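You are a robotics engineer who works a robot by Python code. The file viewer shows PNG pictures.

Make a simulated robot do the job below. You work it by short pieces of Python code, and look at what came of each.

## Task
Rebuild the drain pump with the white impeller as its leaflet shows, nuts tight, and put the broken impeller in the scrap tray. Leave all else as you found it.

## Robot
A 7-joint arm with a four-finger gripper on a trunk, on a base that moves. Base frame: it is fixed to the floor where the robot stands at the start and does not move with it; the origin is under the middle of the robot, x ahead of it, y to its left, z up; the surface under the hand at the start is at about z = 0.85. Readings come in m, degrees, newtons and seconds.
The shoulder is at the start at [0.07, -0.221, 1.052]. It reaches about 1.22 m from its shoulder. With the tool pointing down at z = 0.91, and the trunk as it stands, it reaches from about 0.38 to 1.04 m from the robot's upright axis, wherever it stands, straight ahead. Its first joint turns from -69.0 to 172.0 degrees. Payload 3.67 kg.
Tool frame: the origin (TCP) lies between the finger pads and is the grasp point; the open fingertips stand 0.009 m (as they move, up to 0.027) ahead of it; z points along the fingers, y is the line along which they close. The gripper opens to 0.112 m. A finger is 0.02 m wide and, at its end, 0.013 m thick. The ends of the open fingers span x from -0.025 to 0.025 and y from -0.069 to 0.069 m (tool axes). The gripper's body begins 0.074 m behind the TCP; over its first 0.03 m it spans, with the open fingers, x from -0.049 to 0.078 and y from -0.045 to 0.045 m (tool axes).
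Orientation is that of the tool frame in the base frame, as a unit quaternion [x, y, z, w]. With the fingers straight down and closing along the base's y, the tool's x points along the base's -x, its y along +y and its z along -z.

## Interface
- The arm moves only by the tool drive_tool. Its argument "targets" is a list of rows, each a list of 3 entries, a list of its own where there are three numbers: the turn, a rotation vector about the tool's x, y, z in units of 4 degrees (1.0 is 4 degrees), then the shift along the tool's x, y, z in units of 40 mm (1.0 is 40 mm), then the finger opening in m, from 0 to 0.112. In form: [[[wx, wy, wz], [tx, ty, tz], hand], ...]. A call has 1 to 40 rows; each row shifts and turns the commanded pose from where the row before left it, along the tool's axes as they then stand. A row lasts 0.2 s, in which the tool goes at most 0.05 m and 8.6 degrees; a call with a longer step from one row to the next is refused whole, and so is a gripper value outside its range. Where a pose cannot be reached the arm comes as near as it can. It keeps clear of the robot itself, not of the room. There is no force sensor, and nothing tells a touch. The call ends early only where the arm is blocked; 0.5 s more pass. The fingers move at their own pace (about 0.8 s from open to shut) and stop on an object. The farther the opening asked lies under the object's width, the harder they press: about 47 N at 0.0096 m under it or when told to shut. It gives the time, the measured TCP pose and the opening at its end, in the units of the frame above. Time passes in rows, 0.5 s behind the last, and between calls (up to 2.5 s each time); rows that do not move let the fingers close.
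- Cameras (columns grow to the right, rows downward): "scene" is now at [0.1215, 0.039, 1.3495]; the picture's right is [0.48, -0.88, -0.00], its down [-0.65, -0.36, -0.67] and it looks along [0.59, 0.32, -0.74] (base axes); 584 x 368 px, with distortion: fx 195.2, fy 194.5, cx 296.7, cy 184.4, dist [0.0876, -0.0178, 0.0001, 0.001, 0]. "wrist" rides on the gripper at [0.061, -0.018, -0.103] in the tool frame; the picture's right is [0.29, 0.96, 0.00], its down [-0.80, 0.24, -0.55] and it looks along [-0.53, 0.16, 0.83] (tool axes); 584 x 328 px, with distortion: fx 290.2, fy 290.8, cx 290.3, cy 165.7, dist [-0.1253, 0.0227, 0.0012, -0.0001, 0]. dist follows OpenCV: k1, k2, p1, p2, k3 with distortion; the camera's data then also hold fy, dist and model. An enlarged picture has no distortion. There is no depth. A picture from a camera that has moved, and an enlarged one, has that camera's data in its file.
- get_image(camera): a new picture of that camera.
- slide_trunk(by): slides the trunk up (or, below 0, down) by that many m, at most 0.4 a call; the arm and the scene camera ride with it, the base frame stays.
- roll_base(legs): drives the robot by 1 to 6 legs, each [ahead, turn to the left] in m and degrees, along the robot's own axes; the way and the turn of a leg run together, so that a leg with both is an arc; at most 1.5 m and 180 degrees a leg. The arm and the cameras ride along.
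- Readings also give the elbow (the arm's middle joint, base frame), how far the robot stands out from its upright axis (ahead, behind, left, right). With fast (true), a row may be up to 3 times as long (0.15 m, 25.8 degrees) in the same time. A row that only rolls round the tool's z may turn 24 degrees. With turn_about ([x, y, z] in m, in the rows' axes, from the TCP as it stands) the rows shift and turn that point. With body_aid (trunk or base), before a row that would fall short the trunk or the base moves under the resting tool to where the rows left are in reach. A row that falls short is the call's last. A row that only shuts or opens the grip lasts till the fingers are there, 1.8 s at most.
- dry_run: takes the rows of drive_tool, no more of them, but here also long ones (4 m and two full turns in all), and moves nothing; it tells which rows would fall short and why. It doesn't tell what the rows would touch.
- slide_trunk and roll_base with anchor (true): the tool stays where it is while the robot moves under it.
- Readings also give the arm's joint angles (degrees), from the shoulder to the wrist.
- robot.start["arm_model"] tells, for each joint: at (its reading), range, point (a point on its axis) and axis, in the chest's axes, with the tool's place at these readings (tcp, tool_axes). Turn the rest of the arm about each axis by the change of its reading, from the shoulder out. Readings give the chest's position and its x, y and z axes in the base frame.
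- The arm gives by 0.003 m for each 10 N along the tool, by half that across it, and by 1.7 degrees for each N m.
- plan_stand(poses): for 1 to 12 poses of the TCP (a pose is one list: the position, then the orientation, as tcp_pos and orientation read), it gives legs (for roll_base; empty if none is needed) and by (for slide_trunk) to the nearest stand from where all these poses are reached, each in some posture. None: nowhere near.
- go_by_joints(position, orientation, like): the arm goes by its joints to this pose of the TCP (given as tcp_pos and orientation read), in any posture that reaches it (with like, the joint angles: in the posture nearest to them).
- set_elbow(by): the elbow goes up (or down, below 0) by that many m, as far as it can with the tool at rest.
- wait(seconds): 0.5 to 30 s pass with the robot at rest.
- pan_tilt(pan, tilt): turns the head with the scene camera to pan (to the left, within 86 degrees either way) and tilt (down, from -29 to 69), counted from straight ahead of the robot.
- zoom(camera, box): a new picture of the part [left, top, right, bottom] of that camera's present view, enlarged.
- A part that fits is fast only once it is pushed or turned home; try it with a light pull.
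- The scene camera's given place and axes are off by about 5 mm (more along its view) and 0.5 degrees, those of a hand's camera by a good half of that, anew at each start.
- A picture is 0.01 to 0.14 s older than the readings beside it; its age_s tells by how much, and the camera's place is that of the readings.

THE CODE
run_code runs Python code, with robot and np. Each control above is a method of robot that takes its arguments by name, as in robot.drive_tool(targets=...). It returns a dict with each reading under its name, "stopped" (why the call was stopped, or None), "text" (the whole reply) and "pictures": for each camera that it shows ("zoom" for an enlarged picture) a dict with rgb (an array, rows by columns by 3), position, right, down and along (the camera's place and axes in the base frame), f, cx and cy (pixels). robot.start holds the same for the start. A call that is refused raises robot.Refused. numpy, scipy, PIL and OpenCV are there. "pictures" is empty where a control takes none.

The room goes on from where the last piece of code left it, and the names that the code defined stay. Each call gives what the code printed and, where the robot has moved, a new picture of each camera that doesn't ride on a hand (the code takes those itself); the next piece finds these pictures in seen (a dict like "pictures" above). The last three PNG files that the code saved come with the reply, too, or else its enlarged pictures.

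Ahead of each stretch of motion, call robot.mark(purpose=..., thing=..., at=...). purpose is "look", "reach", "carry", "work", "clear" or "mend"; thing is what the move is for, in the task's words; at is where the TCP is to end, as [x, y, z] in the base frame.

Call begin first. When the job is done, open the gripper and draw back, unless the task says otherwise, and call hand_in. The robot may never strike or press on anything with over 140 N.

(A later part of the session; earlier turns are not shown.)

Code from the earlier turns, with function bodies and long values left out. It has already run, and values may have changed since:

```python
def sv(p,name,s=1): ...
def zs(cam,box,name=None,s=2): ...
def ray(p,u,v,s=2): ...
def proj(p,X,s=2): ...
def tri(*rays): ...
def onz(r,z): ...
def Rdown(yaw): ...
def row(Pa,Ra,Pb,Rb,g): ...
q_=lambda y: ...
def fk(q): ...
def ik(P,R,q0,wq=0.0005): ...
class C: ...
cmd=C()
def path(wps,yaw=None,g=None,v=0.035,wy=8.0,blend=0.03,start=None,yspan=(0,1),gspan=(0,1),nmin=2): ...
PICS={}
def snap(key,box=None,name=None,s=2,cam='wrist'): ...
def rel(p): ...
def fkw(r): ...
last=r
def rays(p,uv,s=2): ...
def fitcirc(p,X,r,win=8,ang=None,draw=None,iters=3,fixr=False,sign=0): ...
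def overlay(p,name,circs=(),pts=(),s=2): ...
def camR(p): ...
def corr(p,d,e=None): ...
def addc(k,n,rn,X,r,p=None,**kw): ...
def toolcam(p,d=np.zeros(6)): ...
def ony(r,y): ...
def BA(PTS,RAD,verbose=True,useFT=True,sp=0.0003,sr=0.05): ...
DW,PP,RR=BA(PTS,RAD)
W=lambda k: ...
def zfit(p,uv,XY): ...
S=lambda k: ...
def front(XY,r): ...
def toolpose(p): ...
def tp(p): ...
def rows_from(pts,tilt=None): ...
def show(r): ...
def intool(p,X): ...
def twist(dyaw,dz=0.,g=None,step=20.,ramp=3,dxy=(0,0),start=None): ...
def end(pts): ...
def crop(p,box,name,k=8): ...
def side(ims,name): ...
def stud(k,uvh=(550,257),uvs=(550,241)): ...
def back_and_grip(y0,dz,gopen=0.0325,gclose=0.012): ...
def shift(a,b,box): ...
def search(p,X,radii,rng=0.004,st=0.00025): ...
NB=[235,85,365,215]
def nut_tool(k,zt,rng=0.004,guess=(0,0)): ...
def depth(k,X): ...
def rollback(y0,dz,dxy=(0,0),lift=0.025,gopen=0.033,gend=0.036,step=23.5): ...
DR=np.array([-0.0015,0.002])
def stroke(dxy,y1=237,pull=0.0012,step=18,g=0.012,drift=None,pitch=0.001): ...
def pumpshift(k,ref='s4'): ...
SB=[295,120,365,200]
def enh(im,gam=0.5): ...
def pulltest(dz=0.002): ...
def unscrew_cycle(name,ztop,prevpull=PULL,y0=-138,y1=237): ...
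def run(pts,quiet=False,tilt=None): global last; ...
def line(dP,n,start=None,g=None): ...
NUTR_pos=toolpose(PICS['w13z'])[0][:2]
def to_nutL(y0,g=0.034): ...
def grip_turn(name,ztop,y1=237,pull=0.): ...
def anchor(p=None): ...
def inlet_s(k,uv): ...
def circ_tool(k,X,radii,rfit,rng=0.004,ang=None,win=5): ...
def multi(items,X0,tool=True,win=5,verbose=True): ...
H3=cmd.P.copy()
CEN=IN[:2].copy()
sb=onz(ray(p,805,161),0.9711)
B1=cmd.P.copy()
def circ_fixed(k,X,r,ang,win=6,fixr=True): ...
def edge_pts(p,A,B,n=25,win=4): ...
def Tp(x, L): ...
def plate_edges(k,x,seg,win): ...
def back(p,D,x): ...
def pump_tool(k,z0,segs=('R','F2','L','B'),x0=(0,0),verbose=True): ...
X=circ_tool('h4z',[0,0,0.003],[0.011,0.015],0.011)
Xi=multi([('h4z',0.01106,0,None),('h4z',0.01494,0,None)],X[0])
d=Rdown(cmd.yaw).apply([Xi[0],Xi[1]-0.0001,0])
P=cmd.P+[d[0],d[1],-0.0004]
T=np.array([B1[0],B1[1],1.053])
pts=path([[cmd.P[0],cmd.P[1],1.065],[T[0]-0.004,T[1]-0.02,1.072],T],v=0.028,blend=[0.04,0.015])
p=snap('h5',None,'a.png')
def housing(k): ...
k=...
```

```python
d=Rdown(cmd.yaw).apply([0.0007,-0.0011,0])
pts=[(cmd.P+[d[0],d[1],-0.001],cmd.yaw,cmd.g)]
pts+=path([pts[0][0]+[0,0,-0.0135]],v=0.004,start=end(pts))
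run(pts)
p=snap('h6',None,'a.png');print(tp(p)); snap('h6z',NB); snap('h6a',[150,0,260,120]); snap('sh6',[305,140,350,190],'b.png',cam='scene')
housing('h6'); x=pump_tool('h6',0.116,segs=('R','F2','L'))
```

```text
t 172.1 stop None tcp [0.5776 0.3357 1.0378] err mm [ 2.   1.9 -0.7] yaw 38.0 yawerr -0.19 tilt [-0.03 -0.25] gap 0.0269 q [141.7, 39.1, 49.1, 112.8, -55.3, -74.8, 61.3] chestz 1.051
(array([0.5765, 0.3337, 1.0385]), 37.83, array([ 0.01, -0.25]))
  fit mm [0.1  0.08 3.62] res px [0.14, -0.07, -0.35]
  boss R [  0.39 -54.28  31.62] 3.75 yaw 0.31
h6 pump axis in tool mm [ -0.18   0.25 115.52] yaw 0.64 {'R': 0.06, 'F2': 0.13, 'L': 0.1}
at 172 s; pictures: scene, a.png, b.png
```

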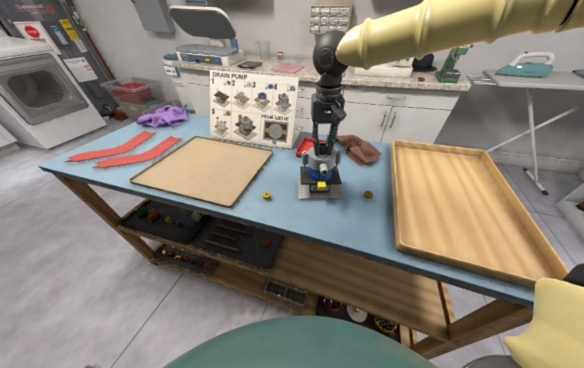

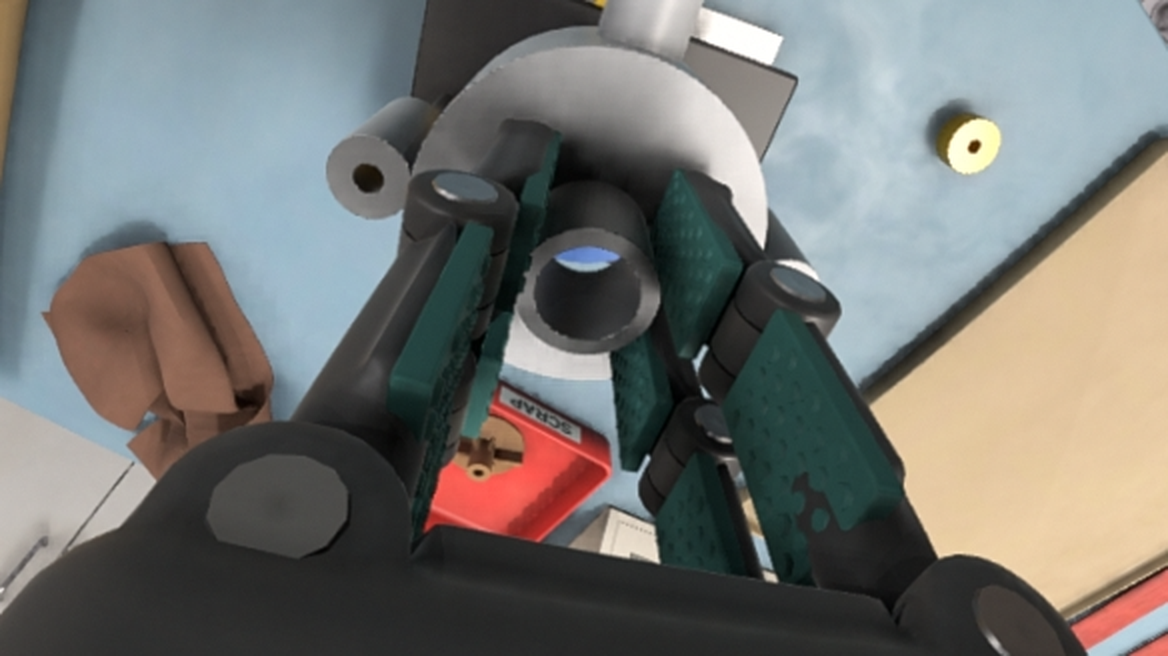

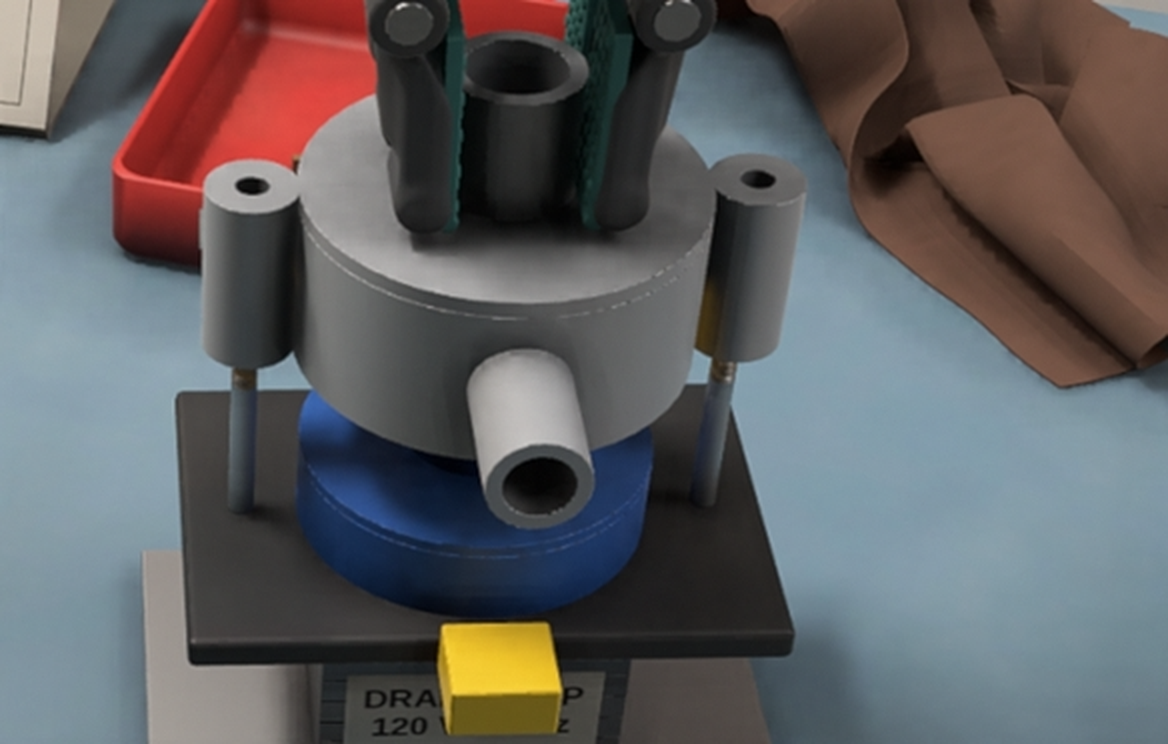

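```python
d=Rdown(cmd.yaw).apply([0.0,0.0006,0])
run(path([cmd.P+[d[0],d[1],-0.015],cmd.P+[d[0],d[1],-0.0325]],v=0.007,blend=0.004))
p=snap('h7',None,'a.png');print(tp(p)); snap('h7z',NB); snap('h7a',[150,0,260,120]); snap('sh7',[305,140,350,190],'b.png',cam='scene')
housing('h7'); x=pump_tool('h7',0.083,segs=('R','F2','L'))
```

```text
t 174.0 stop None tcp [0.576  0.3371 1.0054] err mm [ 0.8  2.8 -0.6] yaw 38.0 yawerr -0.19 tilt [-0.03 -0.25] gap 0.0269 q [139.9, 39.0, 47.9, 114.2, -57.5, -72.0, 62.4] chestz 1.0517
(array([0.5763, 0.3355, 1.0055]), 37.85, array([ 0.01, -0.09]))
  fit mm [0.05 0.07 3.65] res px [0.21, -0.21, -0.22]
  boss R [  0.4  -54.28  31.65] 3.74 yaw 0.36
h7 pump axis in tool mm [ 0.16 -0.25 83.33] yaw 0.46 {'R': 0.09, 'F2': 0.09, 'L': 0.06}
at 174 s; pictures: scene, a.png, b.png
```

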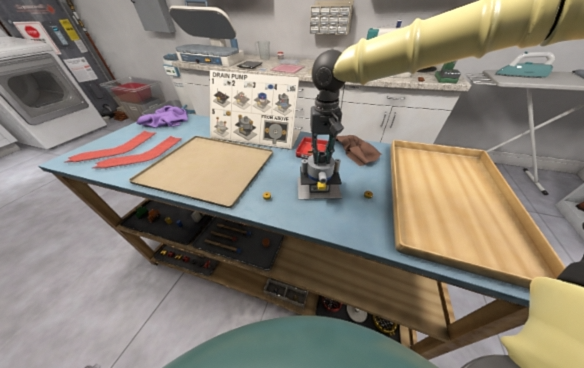

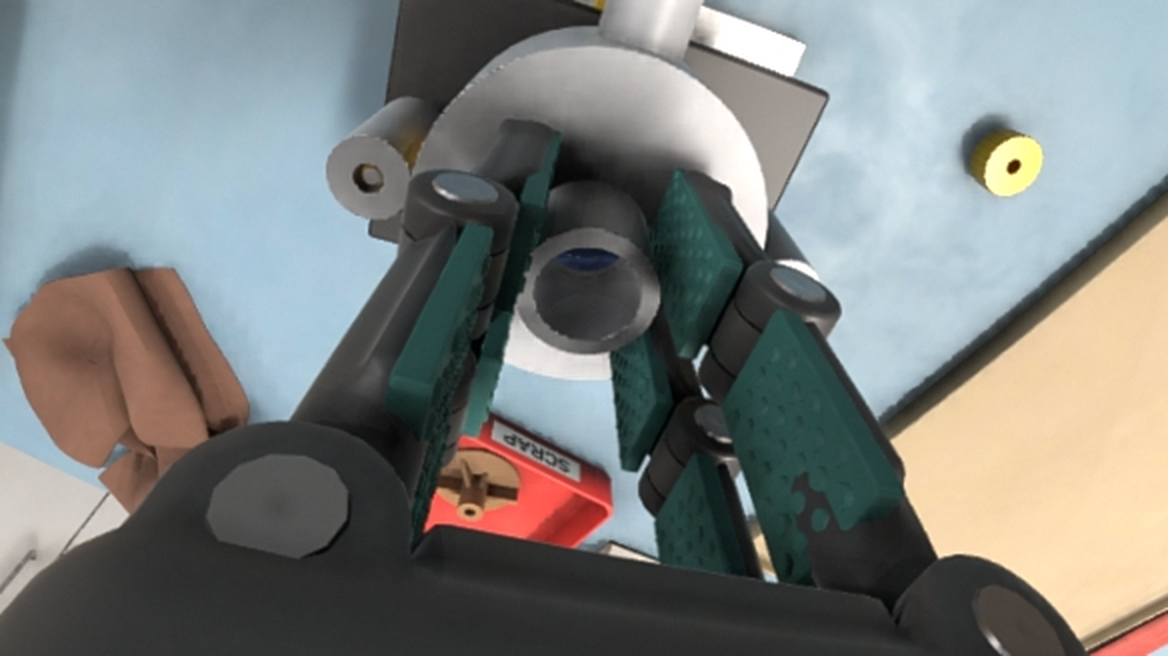

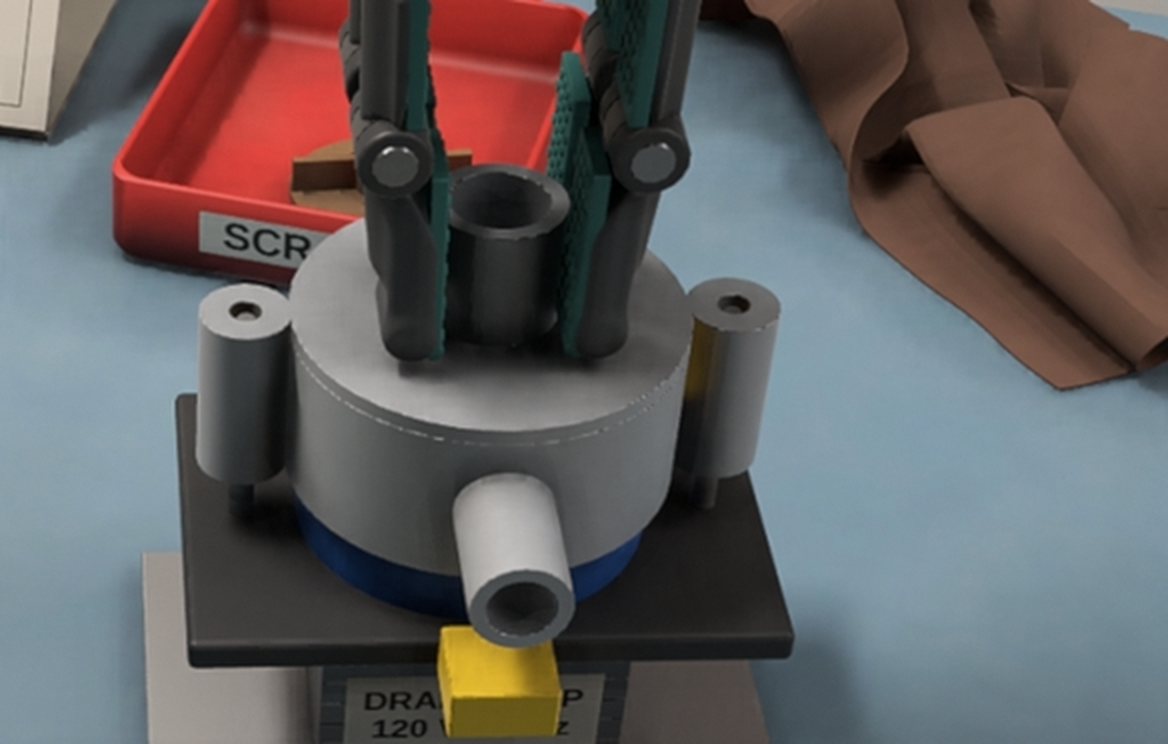

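```python
run(path([cmd.P+[0,0,-0.019]],v=0.006))
p=snap('h8',None,'a.png');print(tp(p)); snap('h8z',NB); snap('h8a',[150,0,260,120]); snap('sh8',SB,'b.png',cam='scene')
housing('h8'); x=pump_tool('h8',0.067); x=pump_tool('h1',0.067)
print(multi([('h1z',0.01106,0,None),('h1z',0.01494,0,[(-50,50),(140,220)]),('h1',0.0446,0.0272,[(-30,-5),(25,50),(165,200)])],[0,0,0.0033]))
```

```text
t 175.4 stop None tcp [0.576  0.3356 0.9897] err mm [0.8 1.3 2.7] yaw 38.0 yawerr -0.19 tilt [ 0.15 -0.07] gap 0.0269 q [138.8, 39.2, 47.7, 115.0, -58.9, -70.8, 63.2] chestz 1.0511
(array([0.5749, 0.3361, 0.9889]), 37.77, array([ 0.13, -0.05]))
  fit mm [0.2  0.09 3.5 ] res px [0.16, -0.07, -0.58]
  boss R [  0.33 -54.27  31.5 ] 3.79 yaw 0.14
h8 pump axis in tool mm [-0.26 -0.04 67.2 ] yaw 0.12 {'R': 0.07, 'F2': 0.18, 'L': 0.06, 'B': 0.11}
h1 pump axis in tool mm [ 0.12  0.42 67.15] yaw 0.31 {'R': 0.08, 'F2': 0.13, 'L': 0.04, 'B': 0.05}
  fit mm [-0.04  0.08  3.5 ] res px [0.14, -0.06, -0.71]
[-0.      0.0001  0.0035]
at 175 s; pictures: scene, a.png, b.png
```

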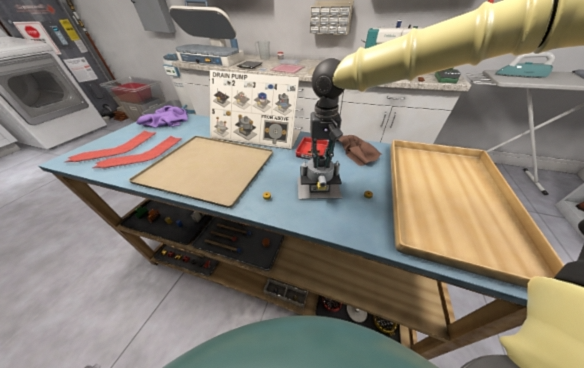

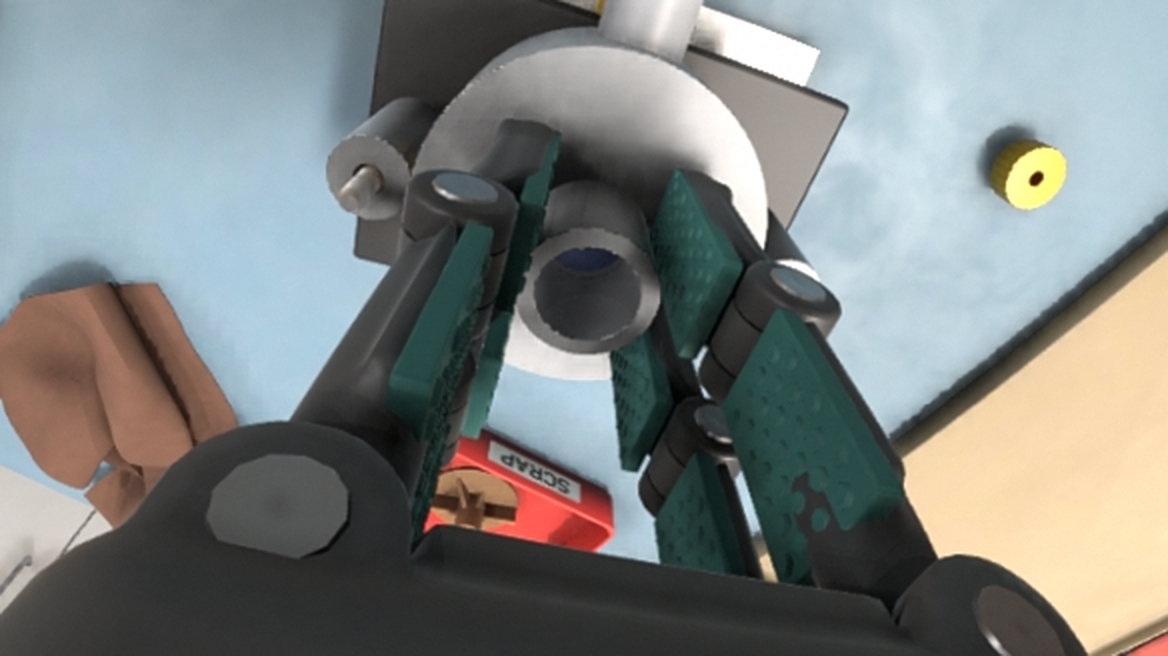

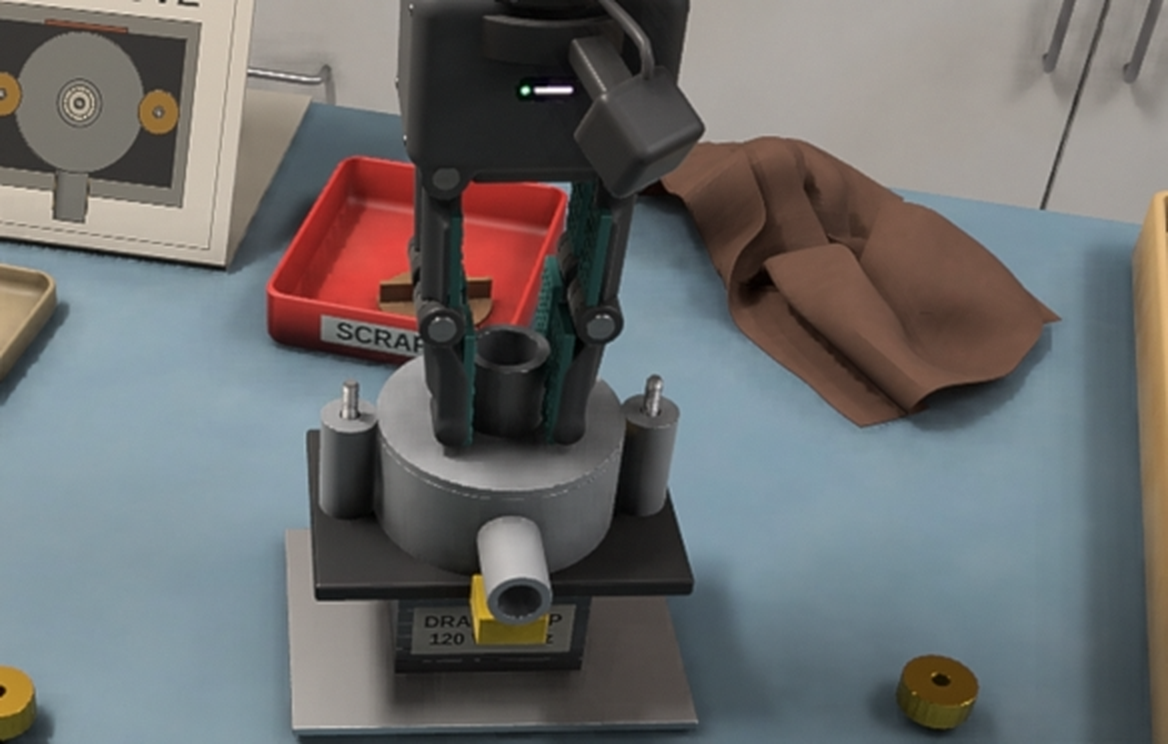

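```python
p=S('sh8'); X=search(p,[*NUTR_pos,0.8655],[0.01375],0.004); print(fitcirc(p,X,0.01375,win=6,fixr=True)[0],NUTR_pos)
robot.mark(purpose='reach',thing='right nut',at=[0.640,0.173,0.881])
P=cmd.P+[0,0,0.002]; T=np.array([0.6402-0.001,0.173-0.0005])
pts=[(P,cmd.yaw,cmd.g),(P,cmd.yaw,0.042)]
pts+=path([[P[0],P[1],1.035],[T[0],T[1],1.015],[T[0],T[1],0.882]],yaw=130,g=0.04,v=0.03,wy=12,blend=[0.02,0.06],start=end(pts),yspan=(0.12,0.85))
for Q,y,_ in pts: print(Q.round(3),round(y),round(Q[2]-0.027,3))
print(len(pts),robot.dry_run(targets=rows_from(pts))['text'])
run(pts)
p=snap('n0',None,'a.png');print(tp(p)); snap('n0z',NB,'b.png')
zt=(tp(p)[0][2]+last['tcp_pos'][2])/2-0.8655; X=nut_tool('n0z',zt); print(X*1000); Xn=multi([('n0z',0.01375,0,None),('n0z',0.00365,0,None)],X)
snap('sn0',SB,'c.png',cam='scene');
```

```text
[0.6403 0.1721 0.8655] [0.6401 0.1739]
[0.575 0.334 0.989] 38 0.962
[0.575 0.334 0.989] 38 0.962
[0.575 0.334 0.995] 38 0.968
[0.575 0.334 1.011] 38 0.984
[0.579 0.325 1.032] 41 1.005
[0.589 0.298 1.031] 52 1.004
[0.6   0.272 1.027] 64 1.0
[0.611 0.245 1.024] 75 0.997
[0.621 0.218 1.02 ] 86 0.993
[0.631 0.194 1.009] 97 0.982
[0.637 0.178 0.987] 108 0.96
[0.639 0.173 0.958] 119 0.931
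[0.639 0.172 0.93 ] 130 0.903
[0.639 0.172 0.904] 130 0.877
[0.639 0.172 0.888] 130 0.861
[0.639 0.172 0.882] 130 0.855
16 every row is in reach
t 179.3 stop None tcp [0.6392 0.1741 0.8826] err mm [0.  1.6 0.6] yaw 130.0 yawerr 0.05 tilt [-0.05 -0.1 ] gap 0.0399 q [131.7, 65.0, 47.8, 126.1, -78.5, -78.0, -31.9] chestz 1.0526
(array([0.639 , 0.1731, 0.8814]), 130.03, array([ 0.01, -0.14]))
[-0.3208 -1.2625 16.5066]
  fit mm [-0.43 -1.24 16.65] res px [0.17, -0.15]
at 179 s; pictures: scene, a.png, b.png, c.png
```

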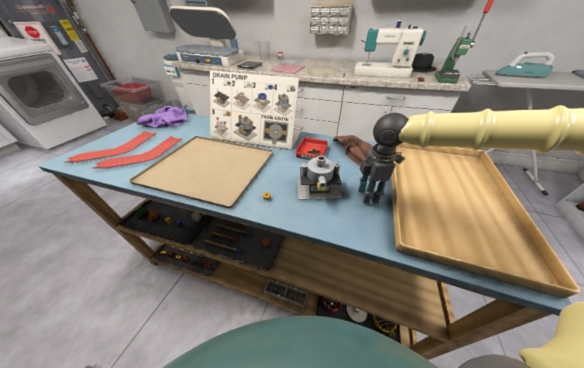

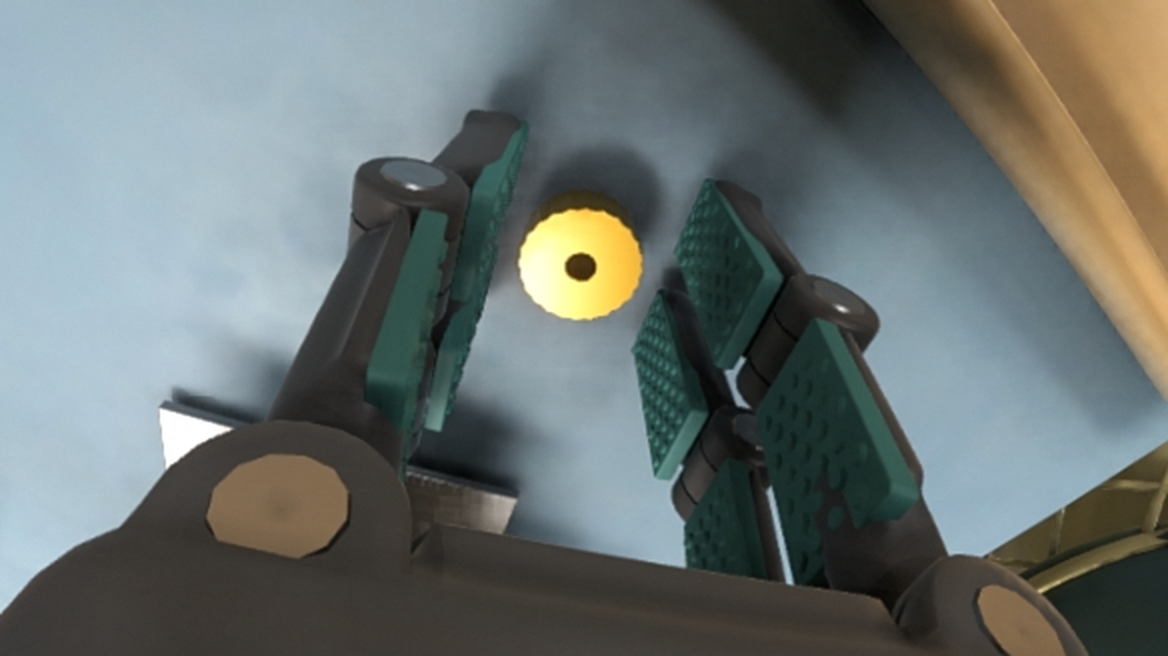

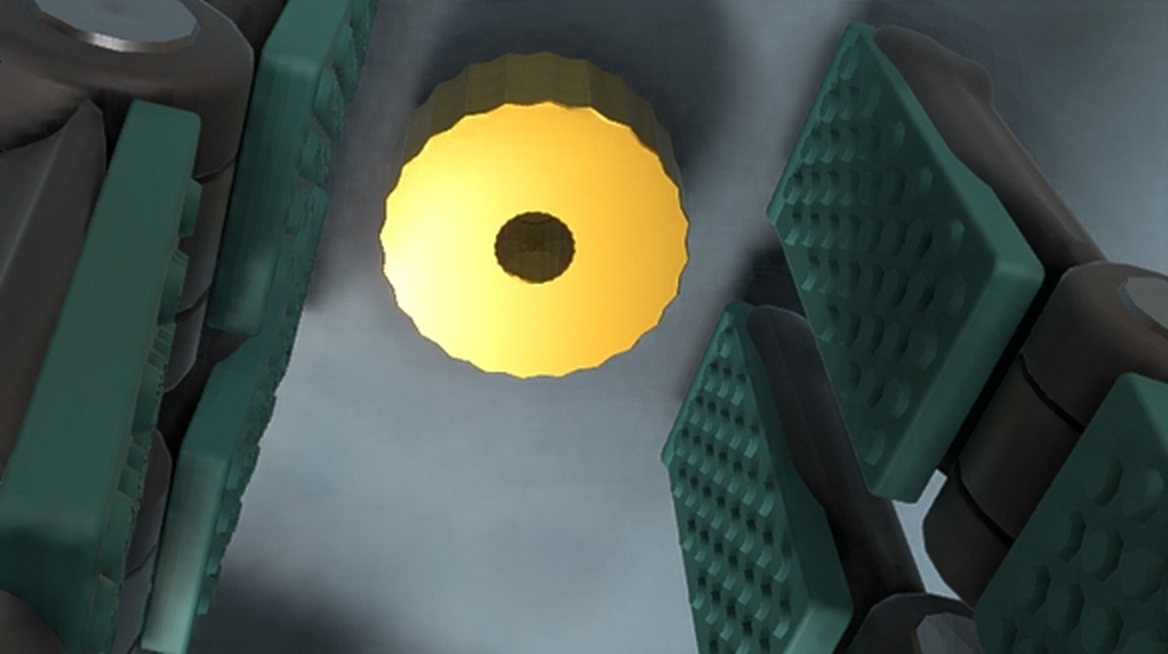

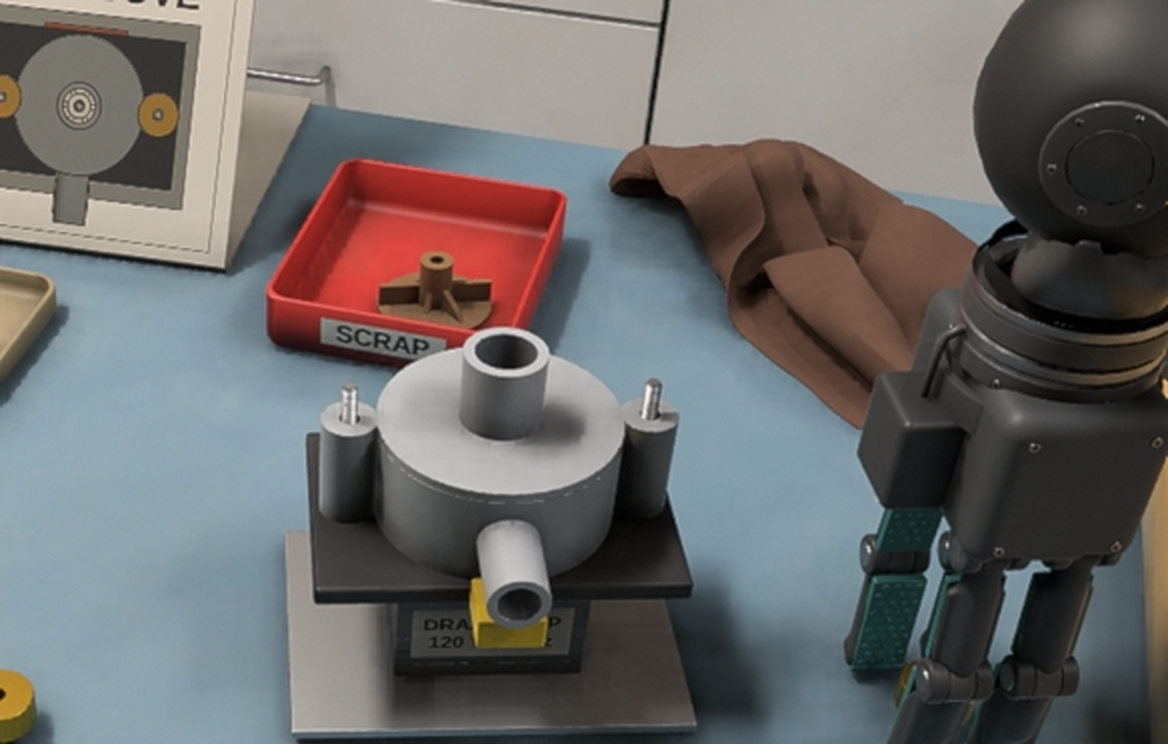

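```python
d=Rdown(cmd.yaw).apply([Xn[0],Xn[1]-0.0001,0]); P=cmd.P+[d[0],d[1],-0.0008]
run([(P,cmd.yaw,0.035),(P,cmd.yaw,0.012)])
p=S('sn0'); SR=onz(ray(p,*fitcirc(p,[0.6087,0.2914,0.9711],0.002,win=4,fixr=True)[4]),0.9711); SL=onz(ray(p,*fitcirc(p,[0.5422,0.3769,0.9711],0.002,win=4,fixr=True)[4]),0.9711); print(SR,SL)
robot.mark(purpose='carry',thing='right nut (onto its stud)',at=[0.609,0.292,0.994])
T=np.array([0.6087-0.001,0.2918-0.0005,1.047])
pts=path([[cmd.P[0],cmd.P[1],1.035],T],yaw=237,v=0.028,wy=14,blend=[0.06],yspan=(0.08,1))
for Q,y,_ in pts: print(Q.round(3),round(y),round(Q[2]-0.033,3))
print(len(pts),robot.dry_run(targets=rows_from(pts))['text'])
run(pts)
p=snap('n1',None,'a.png');print(tp(p)); snap('n1z',[235,50,365,190],'b.png')
snap('sn1',SB,'c.png',cam='scene');
```

```text
t 180.0 stop None tcp [0.6405 0.1752 0.8813] err mm [0.5 1.5 0.1] yaw 130.0 yawerr 0.05 tilt [-0.05 -0.1 ] gap 0.0254 q [131.7, 64.9, 47.7, 125.9, -78.4, -77.9, -32.0] chestz 1.0526
[0.6091 0.2918 0.9711] [0.5417 0.3774 0.9711]
[0.64  0.174 0.887] 130 0.854
[0.64  0.174 0.902] 130 0.869
[0.64  0.174 0.927] 141 0.894
[0.64  0.174 0.954] 154 0.921
[0.64  0.174 0.982] 166 0.949
[0.638 0.18  1.008] 179 0.975
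[0.634 0.197 1.029] 191 0.996
[0.627 0.221 1.039] 204 1.006
[0.62  0.248 1.043] 216 1.01
[0.613 0.271 1.045] 227 1.012
[0.609 0.286 1.046] 234 1.013
[0.608 0.291 1.047] 237 1.014
12 every row is in reach
t 182.9 stop None tcp [0.6095 0.2927 1.0469] err mm [ 1.8  1.4 -0.1] yaw 237.0 yawerr -0.18 tilt [ 0.01 -0.26] gap 0.0254 q [130.2, 50.6, 65.6, 113.7, -64.4, -88.2, -135.1] chestz 1.0523
(array([0.6101, 0.2917, 1.046 ]), -123.14, array([ 0.03, -0.35]))
at 183 s; pictures: scene, a.png, b.png, c.png
```

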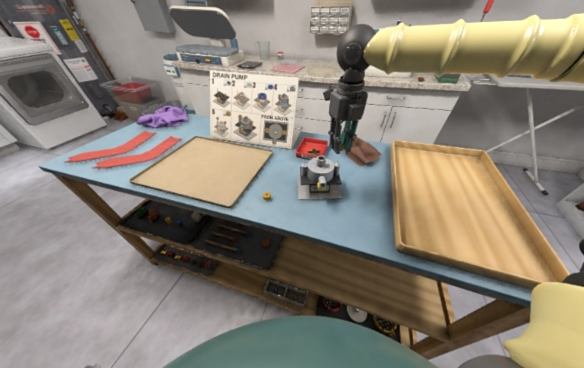

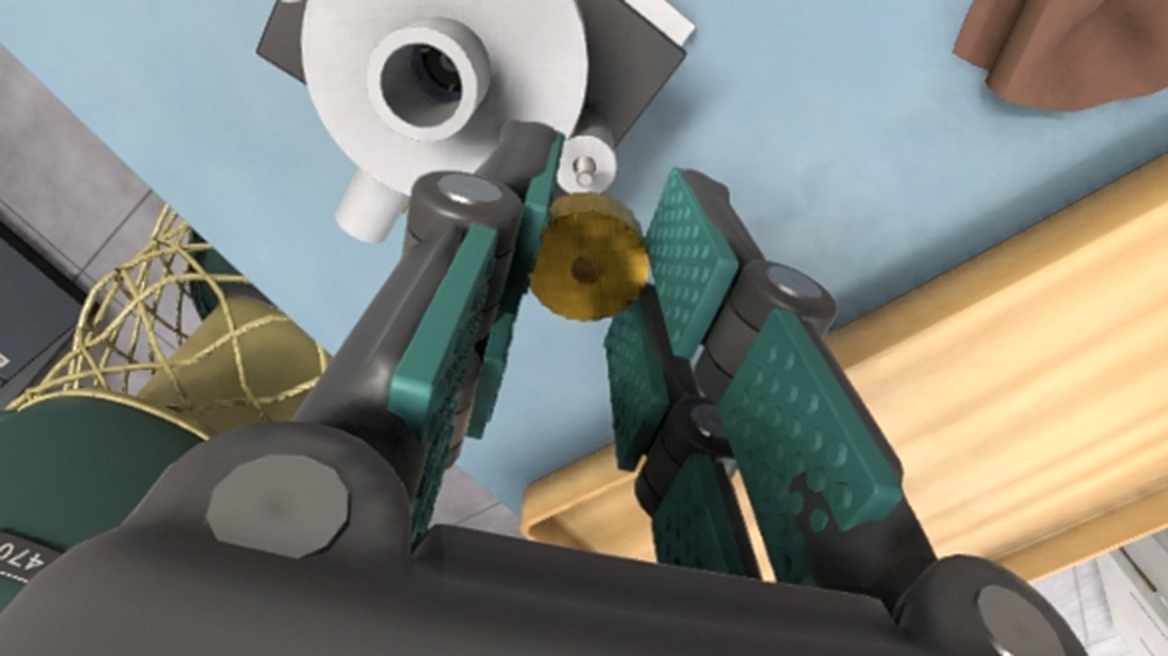

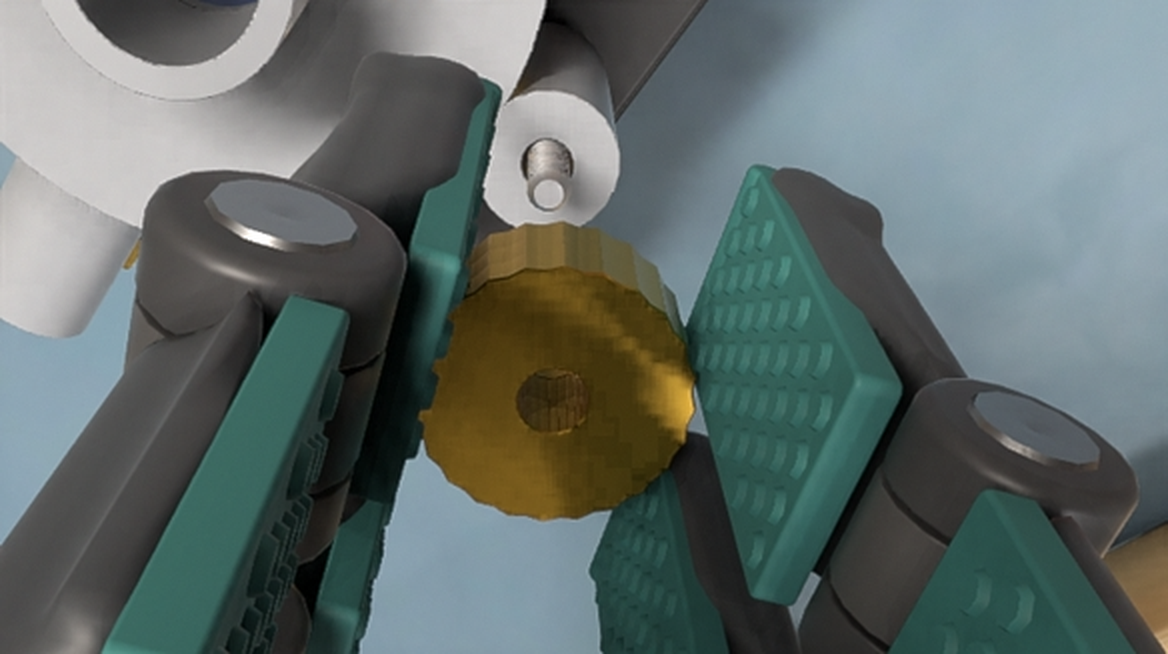

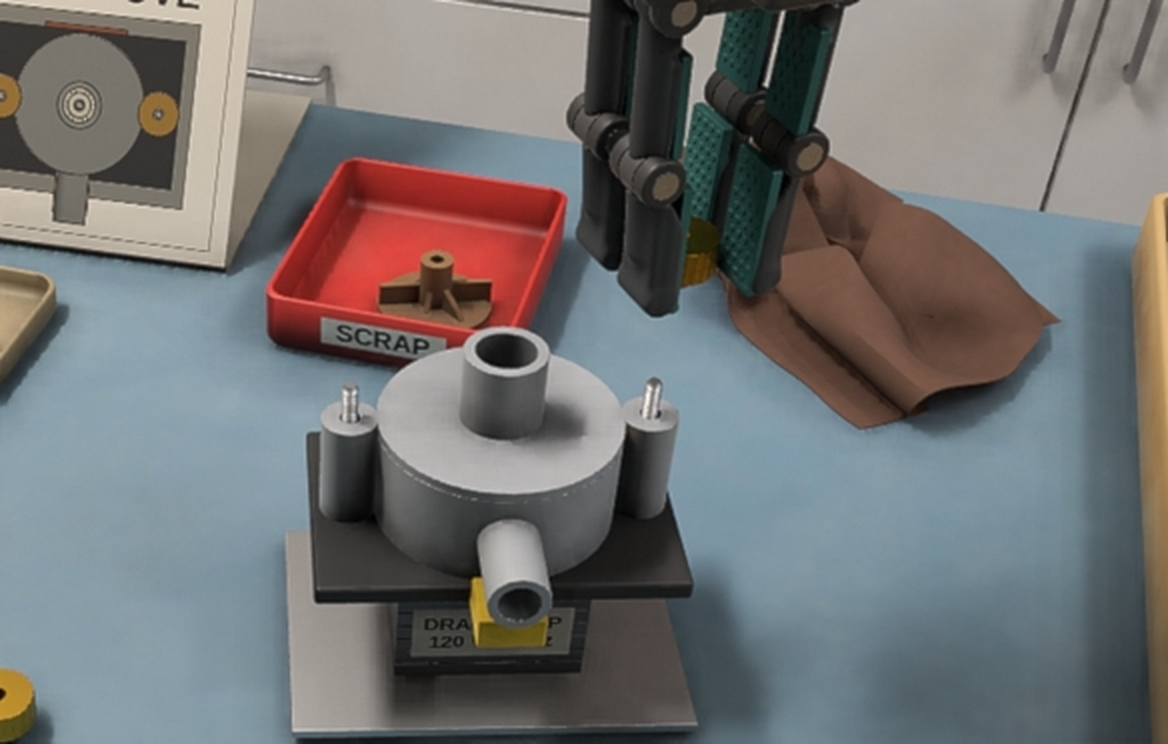

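```python
snap('n1s',[268,65,318,105],'a.png'); snap('n1n',NB)
def stud_tool(k,ks,zt):
    p=toolcam(PICS[ks],DW); X=search(p,[0,0,zt],[0.002,0.003],0.004); tip=fitcirc(p,X,0.002,win=5)
    B=search(p,[tip[0][0],tip[0][1],zt+0.0141],[0.0103,0.00375],0.002); boss=fitcirc(p,B,0.0103,win=5,ang=[(-45,130)])
    print('tip',(tip[0]*1000).round(2),round(tip[1]*1000,2),'boss',(boss[0]*1000).round(2),round(boss[1]*1000,2)); return tip[0],boss[0]
zt=(tp(PICS['n1'])[0][2]+last['tcp_pos'][2])/2-0.9711
tip,boss=stud_tool('n1','n1s',zt)
Xi=intool(PICS['n1'],[0.5755,0.335,0.9862]); Xi=search(toolcam(PICS['n1'],DW),Xi,[0.011,0.015],0.003); Xi=multi([('n1',0.01106,0,None),('n1',0.01494,0,None),('n1',0.0446,0.0272,[(20,100),(230,300)])],Xi)
print('tip z from inlet',(Xi[2]+0.9862-0.9711)*1000)
X=nut_tool('n1n',0.0158); print('nut',X*1000); multi([('n1n',0.01375,0,[(-60,60),(130,230)]),('n1n',0.00365,0,None)],X)
print('vertical in tool',toolpose(PICS['n1'])[1].inv().apply([0,0,-1]))
```

```text
tip [ 0.11 -0.11 75.33] 1.99 boss [-0.39 -0.14 89.43] 10.45
  fit mm [ 17.38 -51.64  61.59] res px [-0.04, -0.0, 0.05]
tip z from inlet 76.68727604581582
nut [-0.18    0.2373 15.8   ]
  fit mm [ 0.06  0.14 15.42] res px [0.09, -0.16]
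vertical in tool [ 0.0047 -0.0038  1.    ]
at 183 s; pictures: a.png
```

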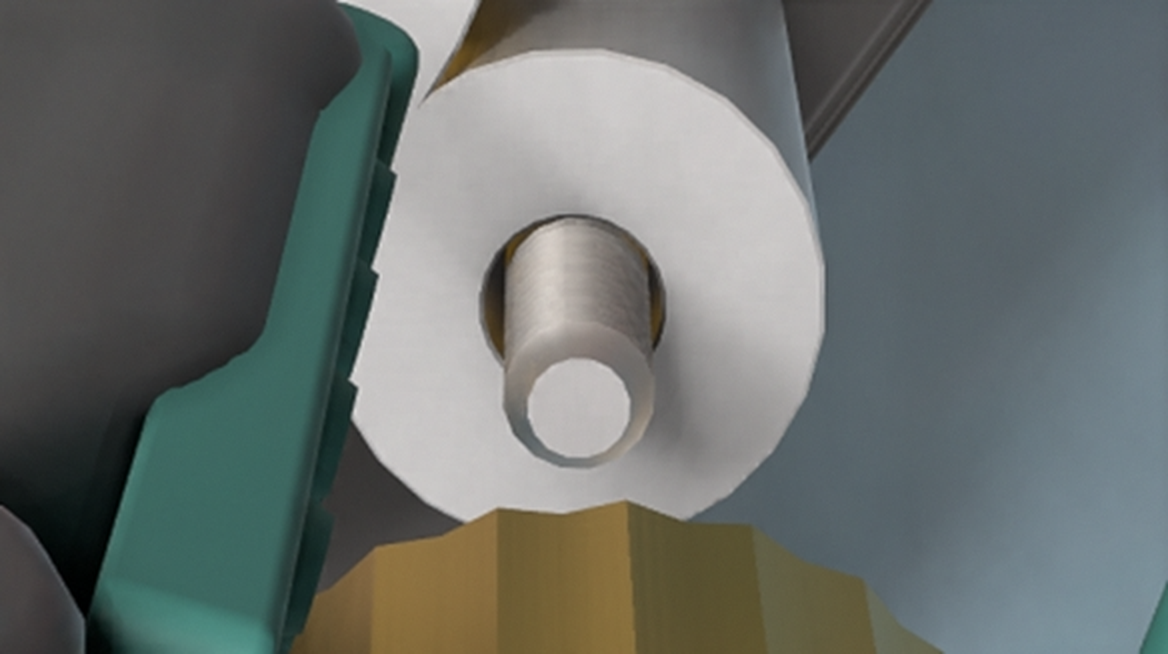

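```python
pts=path([cmd.P+[0,0,-0.039]],v=0.012); pts+=line([0,0,-0.0125],4,start=end(pts))
run(pts)
p=snap('n2',None,'a.png');print(tp(p)); snap('n2z',NB,'b.png'); X=nut_tool('n2z',0.0157); print('nut',X*1000,depth('n2z',X))
snap('sn2',SB,'c.png',cam='scene');print(pumpshift('sn2','sn1'))
```

```text
t 185.1 stop None tcp [0.6072 0.2917 0.9957] err mm [-0.5  0.4  0.2] yaw 237.0 yawerr -0.28 tilt [ 0.06 -0.36] gap 0.0254 q [127.2, 51.2, 63.8, 116.1, -68.1, -84.6, -133.7] chestz 1.0517
(array([0.6085, 0.2929, 0.9948]), -123.34, array([ 0.21, -0.23]))
nut [-0.1678  0.1971 15.7   ] (np.float64(7.8), np.float64(10.0))
('pump px', array([-0.7,  0. ]), array([-0.5,  1. ]))
at 185 s; pictures: scene, a.png, b.png, c.png
```

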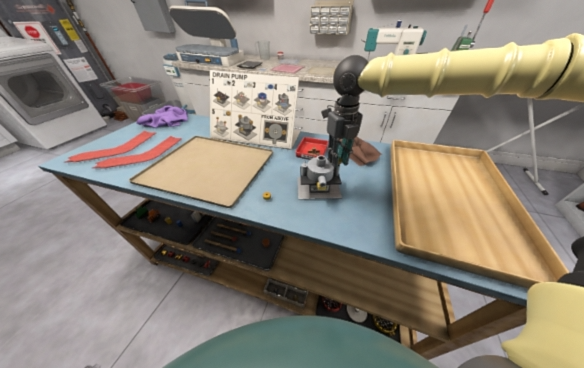

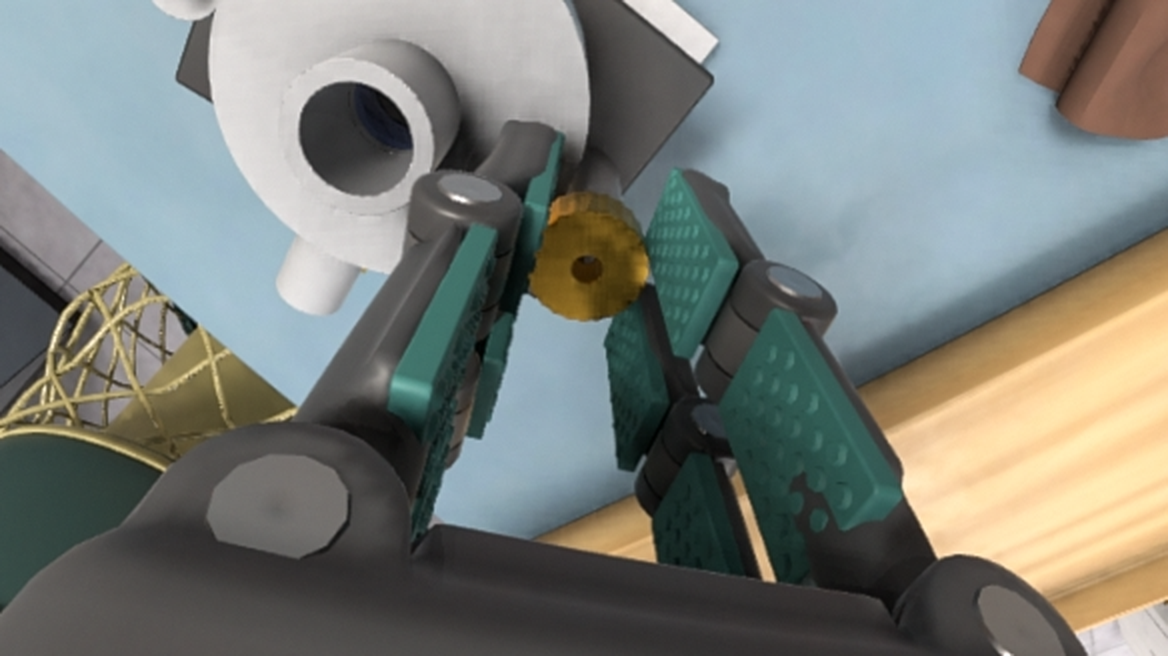

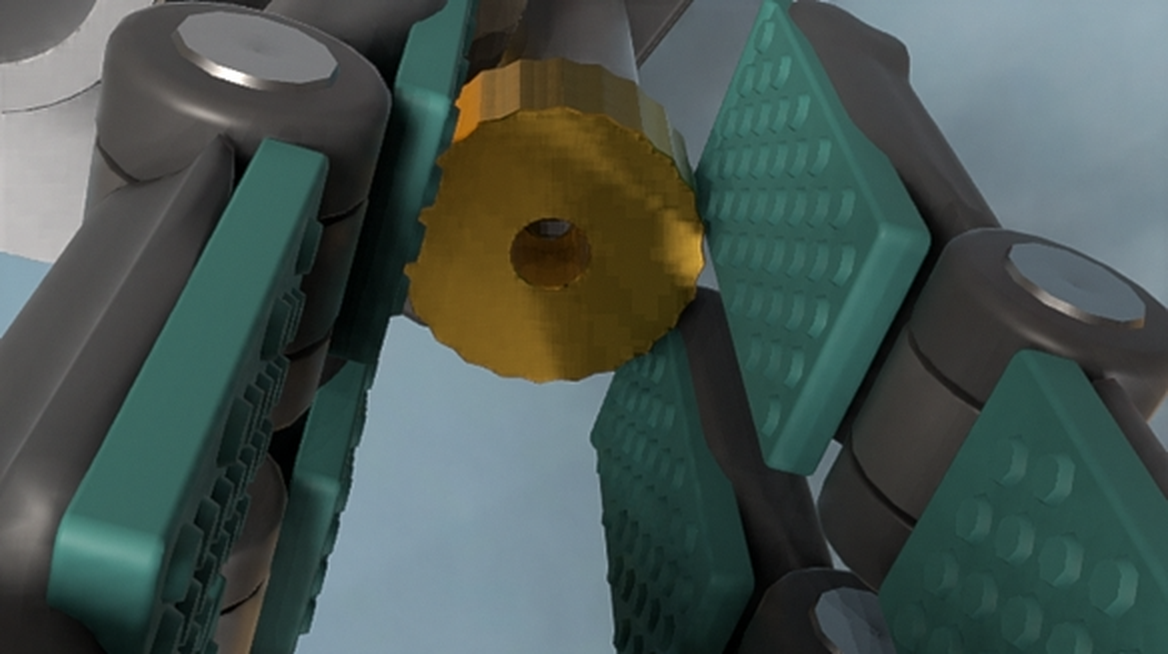

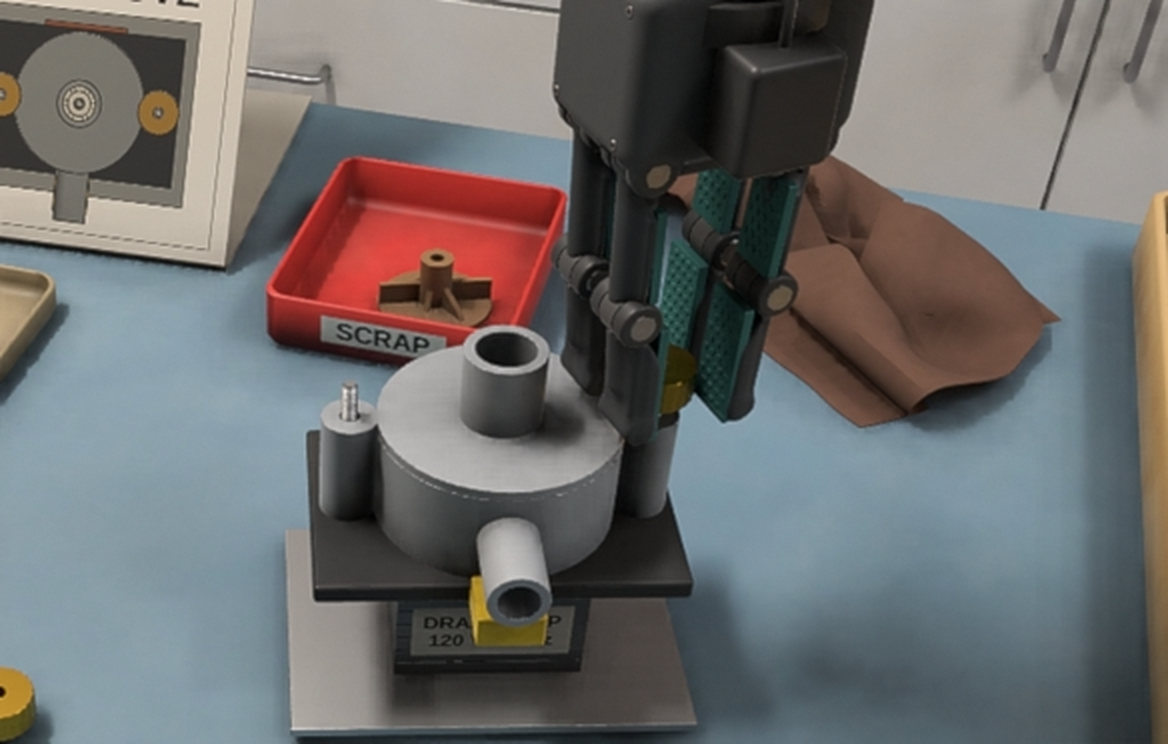

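```python
robot.mark(purpose='work',thing='right nut (screw on and tighten)',at=[0.609,0.292,0.990])
pts=[(cmd.P+[0,0,-0.0015],cmd.yaw,cmd.g),(cmd.P+[0,0,-0.003],cmd.yaw-3,cmd.g)]
pts+=twist(-138-pts[-1][1],-0.001,step=18,ramp=3,dxy=-DR,start=end(pts))
print(robot.dry_run(targets=rows_from(pts))['text'])
run(pts); on={'R':375.}
p=snap('n3',None,'a.png');print(tp(p)); snap('n3z',NB,'b.png'); X=nut_tool('n3z',0.0157); print('nut',X*1000,depth('n3z',X))
snap('sn3',SB,'c.png',cam='scene');print(pumpshift('sn3','sn1'))
```

```text
every row is in reach
t 190.9 stop None tcp [0.6093 0.2922 0.9938] err mm [0.1 2.9 2.3] yaw -138.0 yawerr -0.16 tilt [-0.06  0.47] gap 0.025 q [160.6, -6.6, -4.6, 116.4, 11.5, -45.0, 172.4] chestz 1.0519
(array([0.6083, 0.2913, 0.9935]), -138.14, array([-0.12,  0.47]))
nut [-0.1806  0.1317 15.7   ] (np.float64(5.35), np.float64(22.9))
('pump px', array([1.9, 0.8]), array([1.3, 0.8]))
at 191 s; pictures: scene, a.png, b.png, c.png
```

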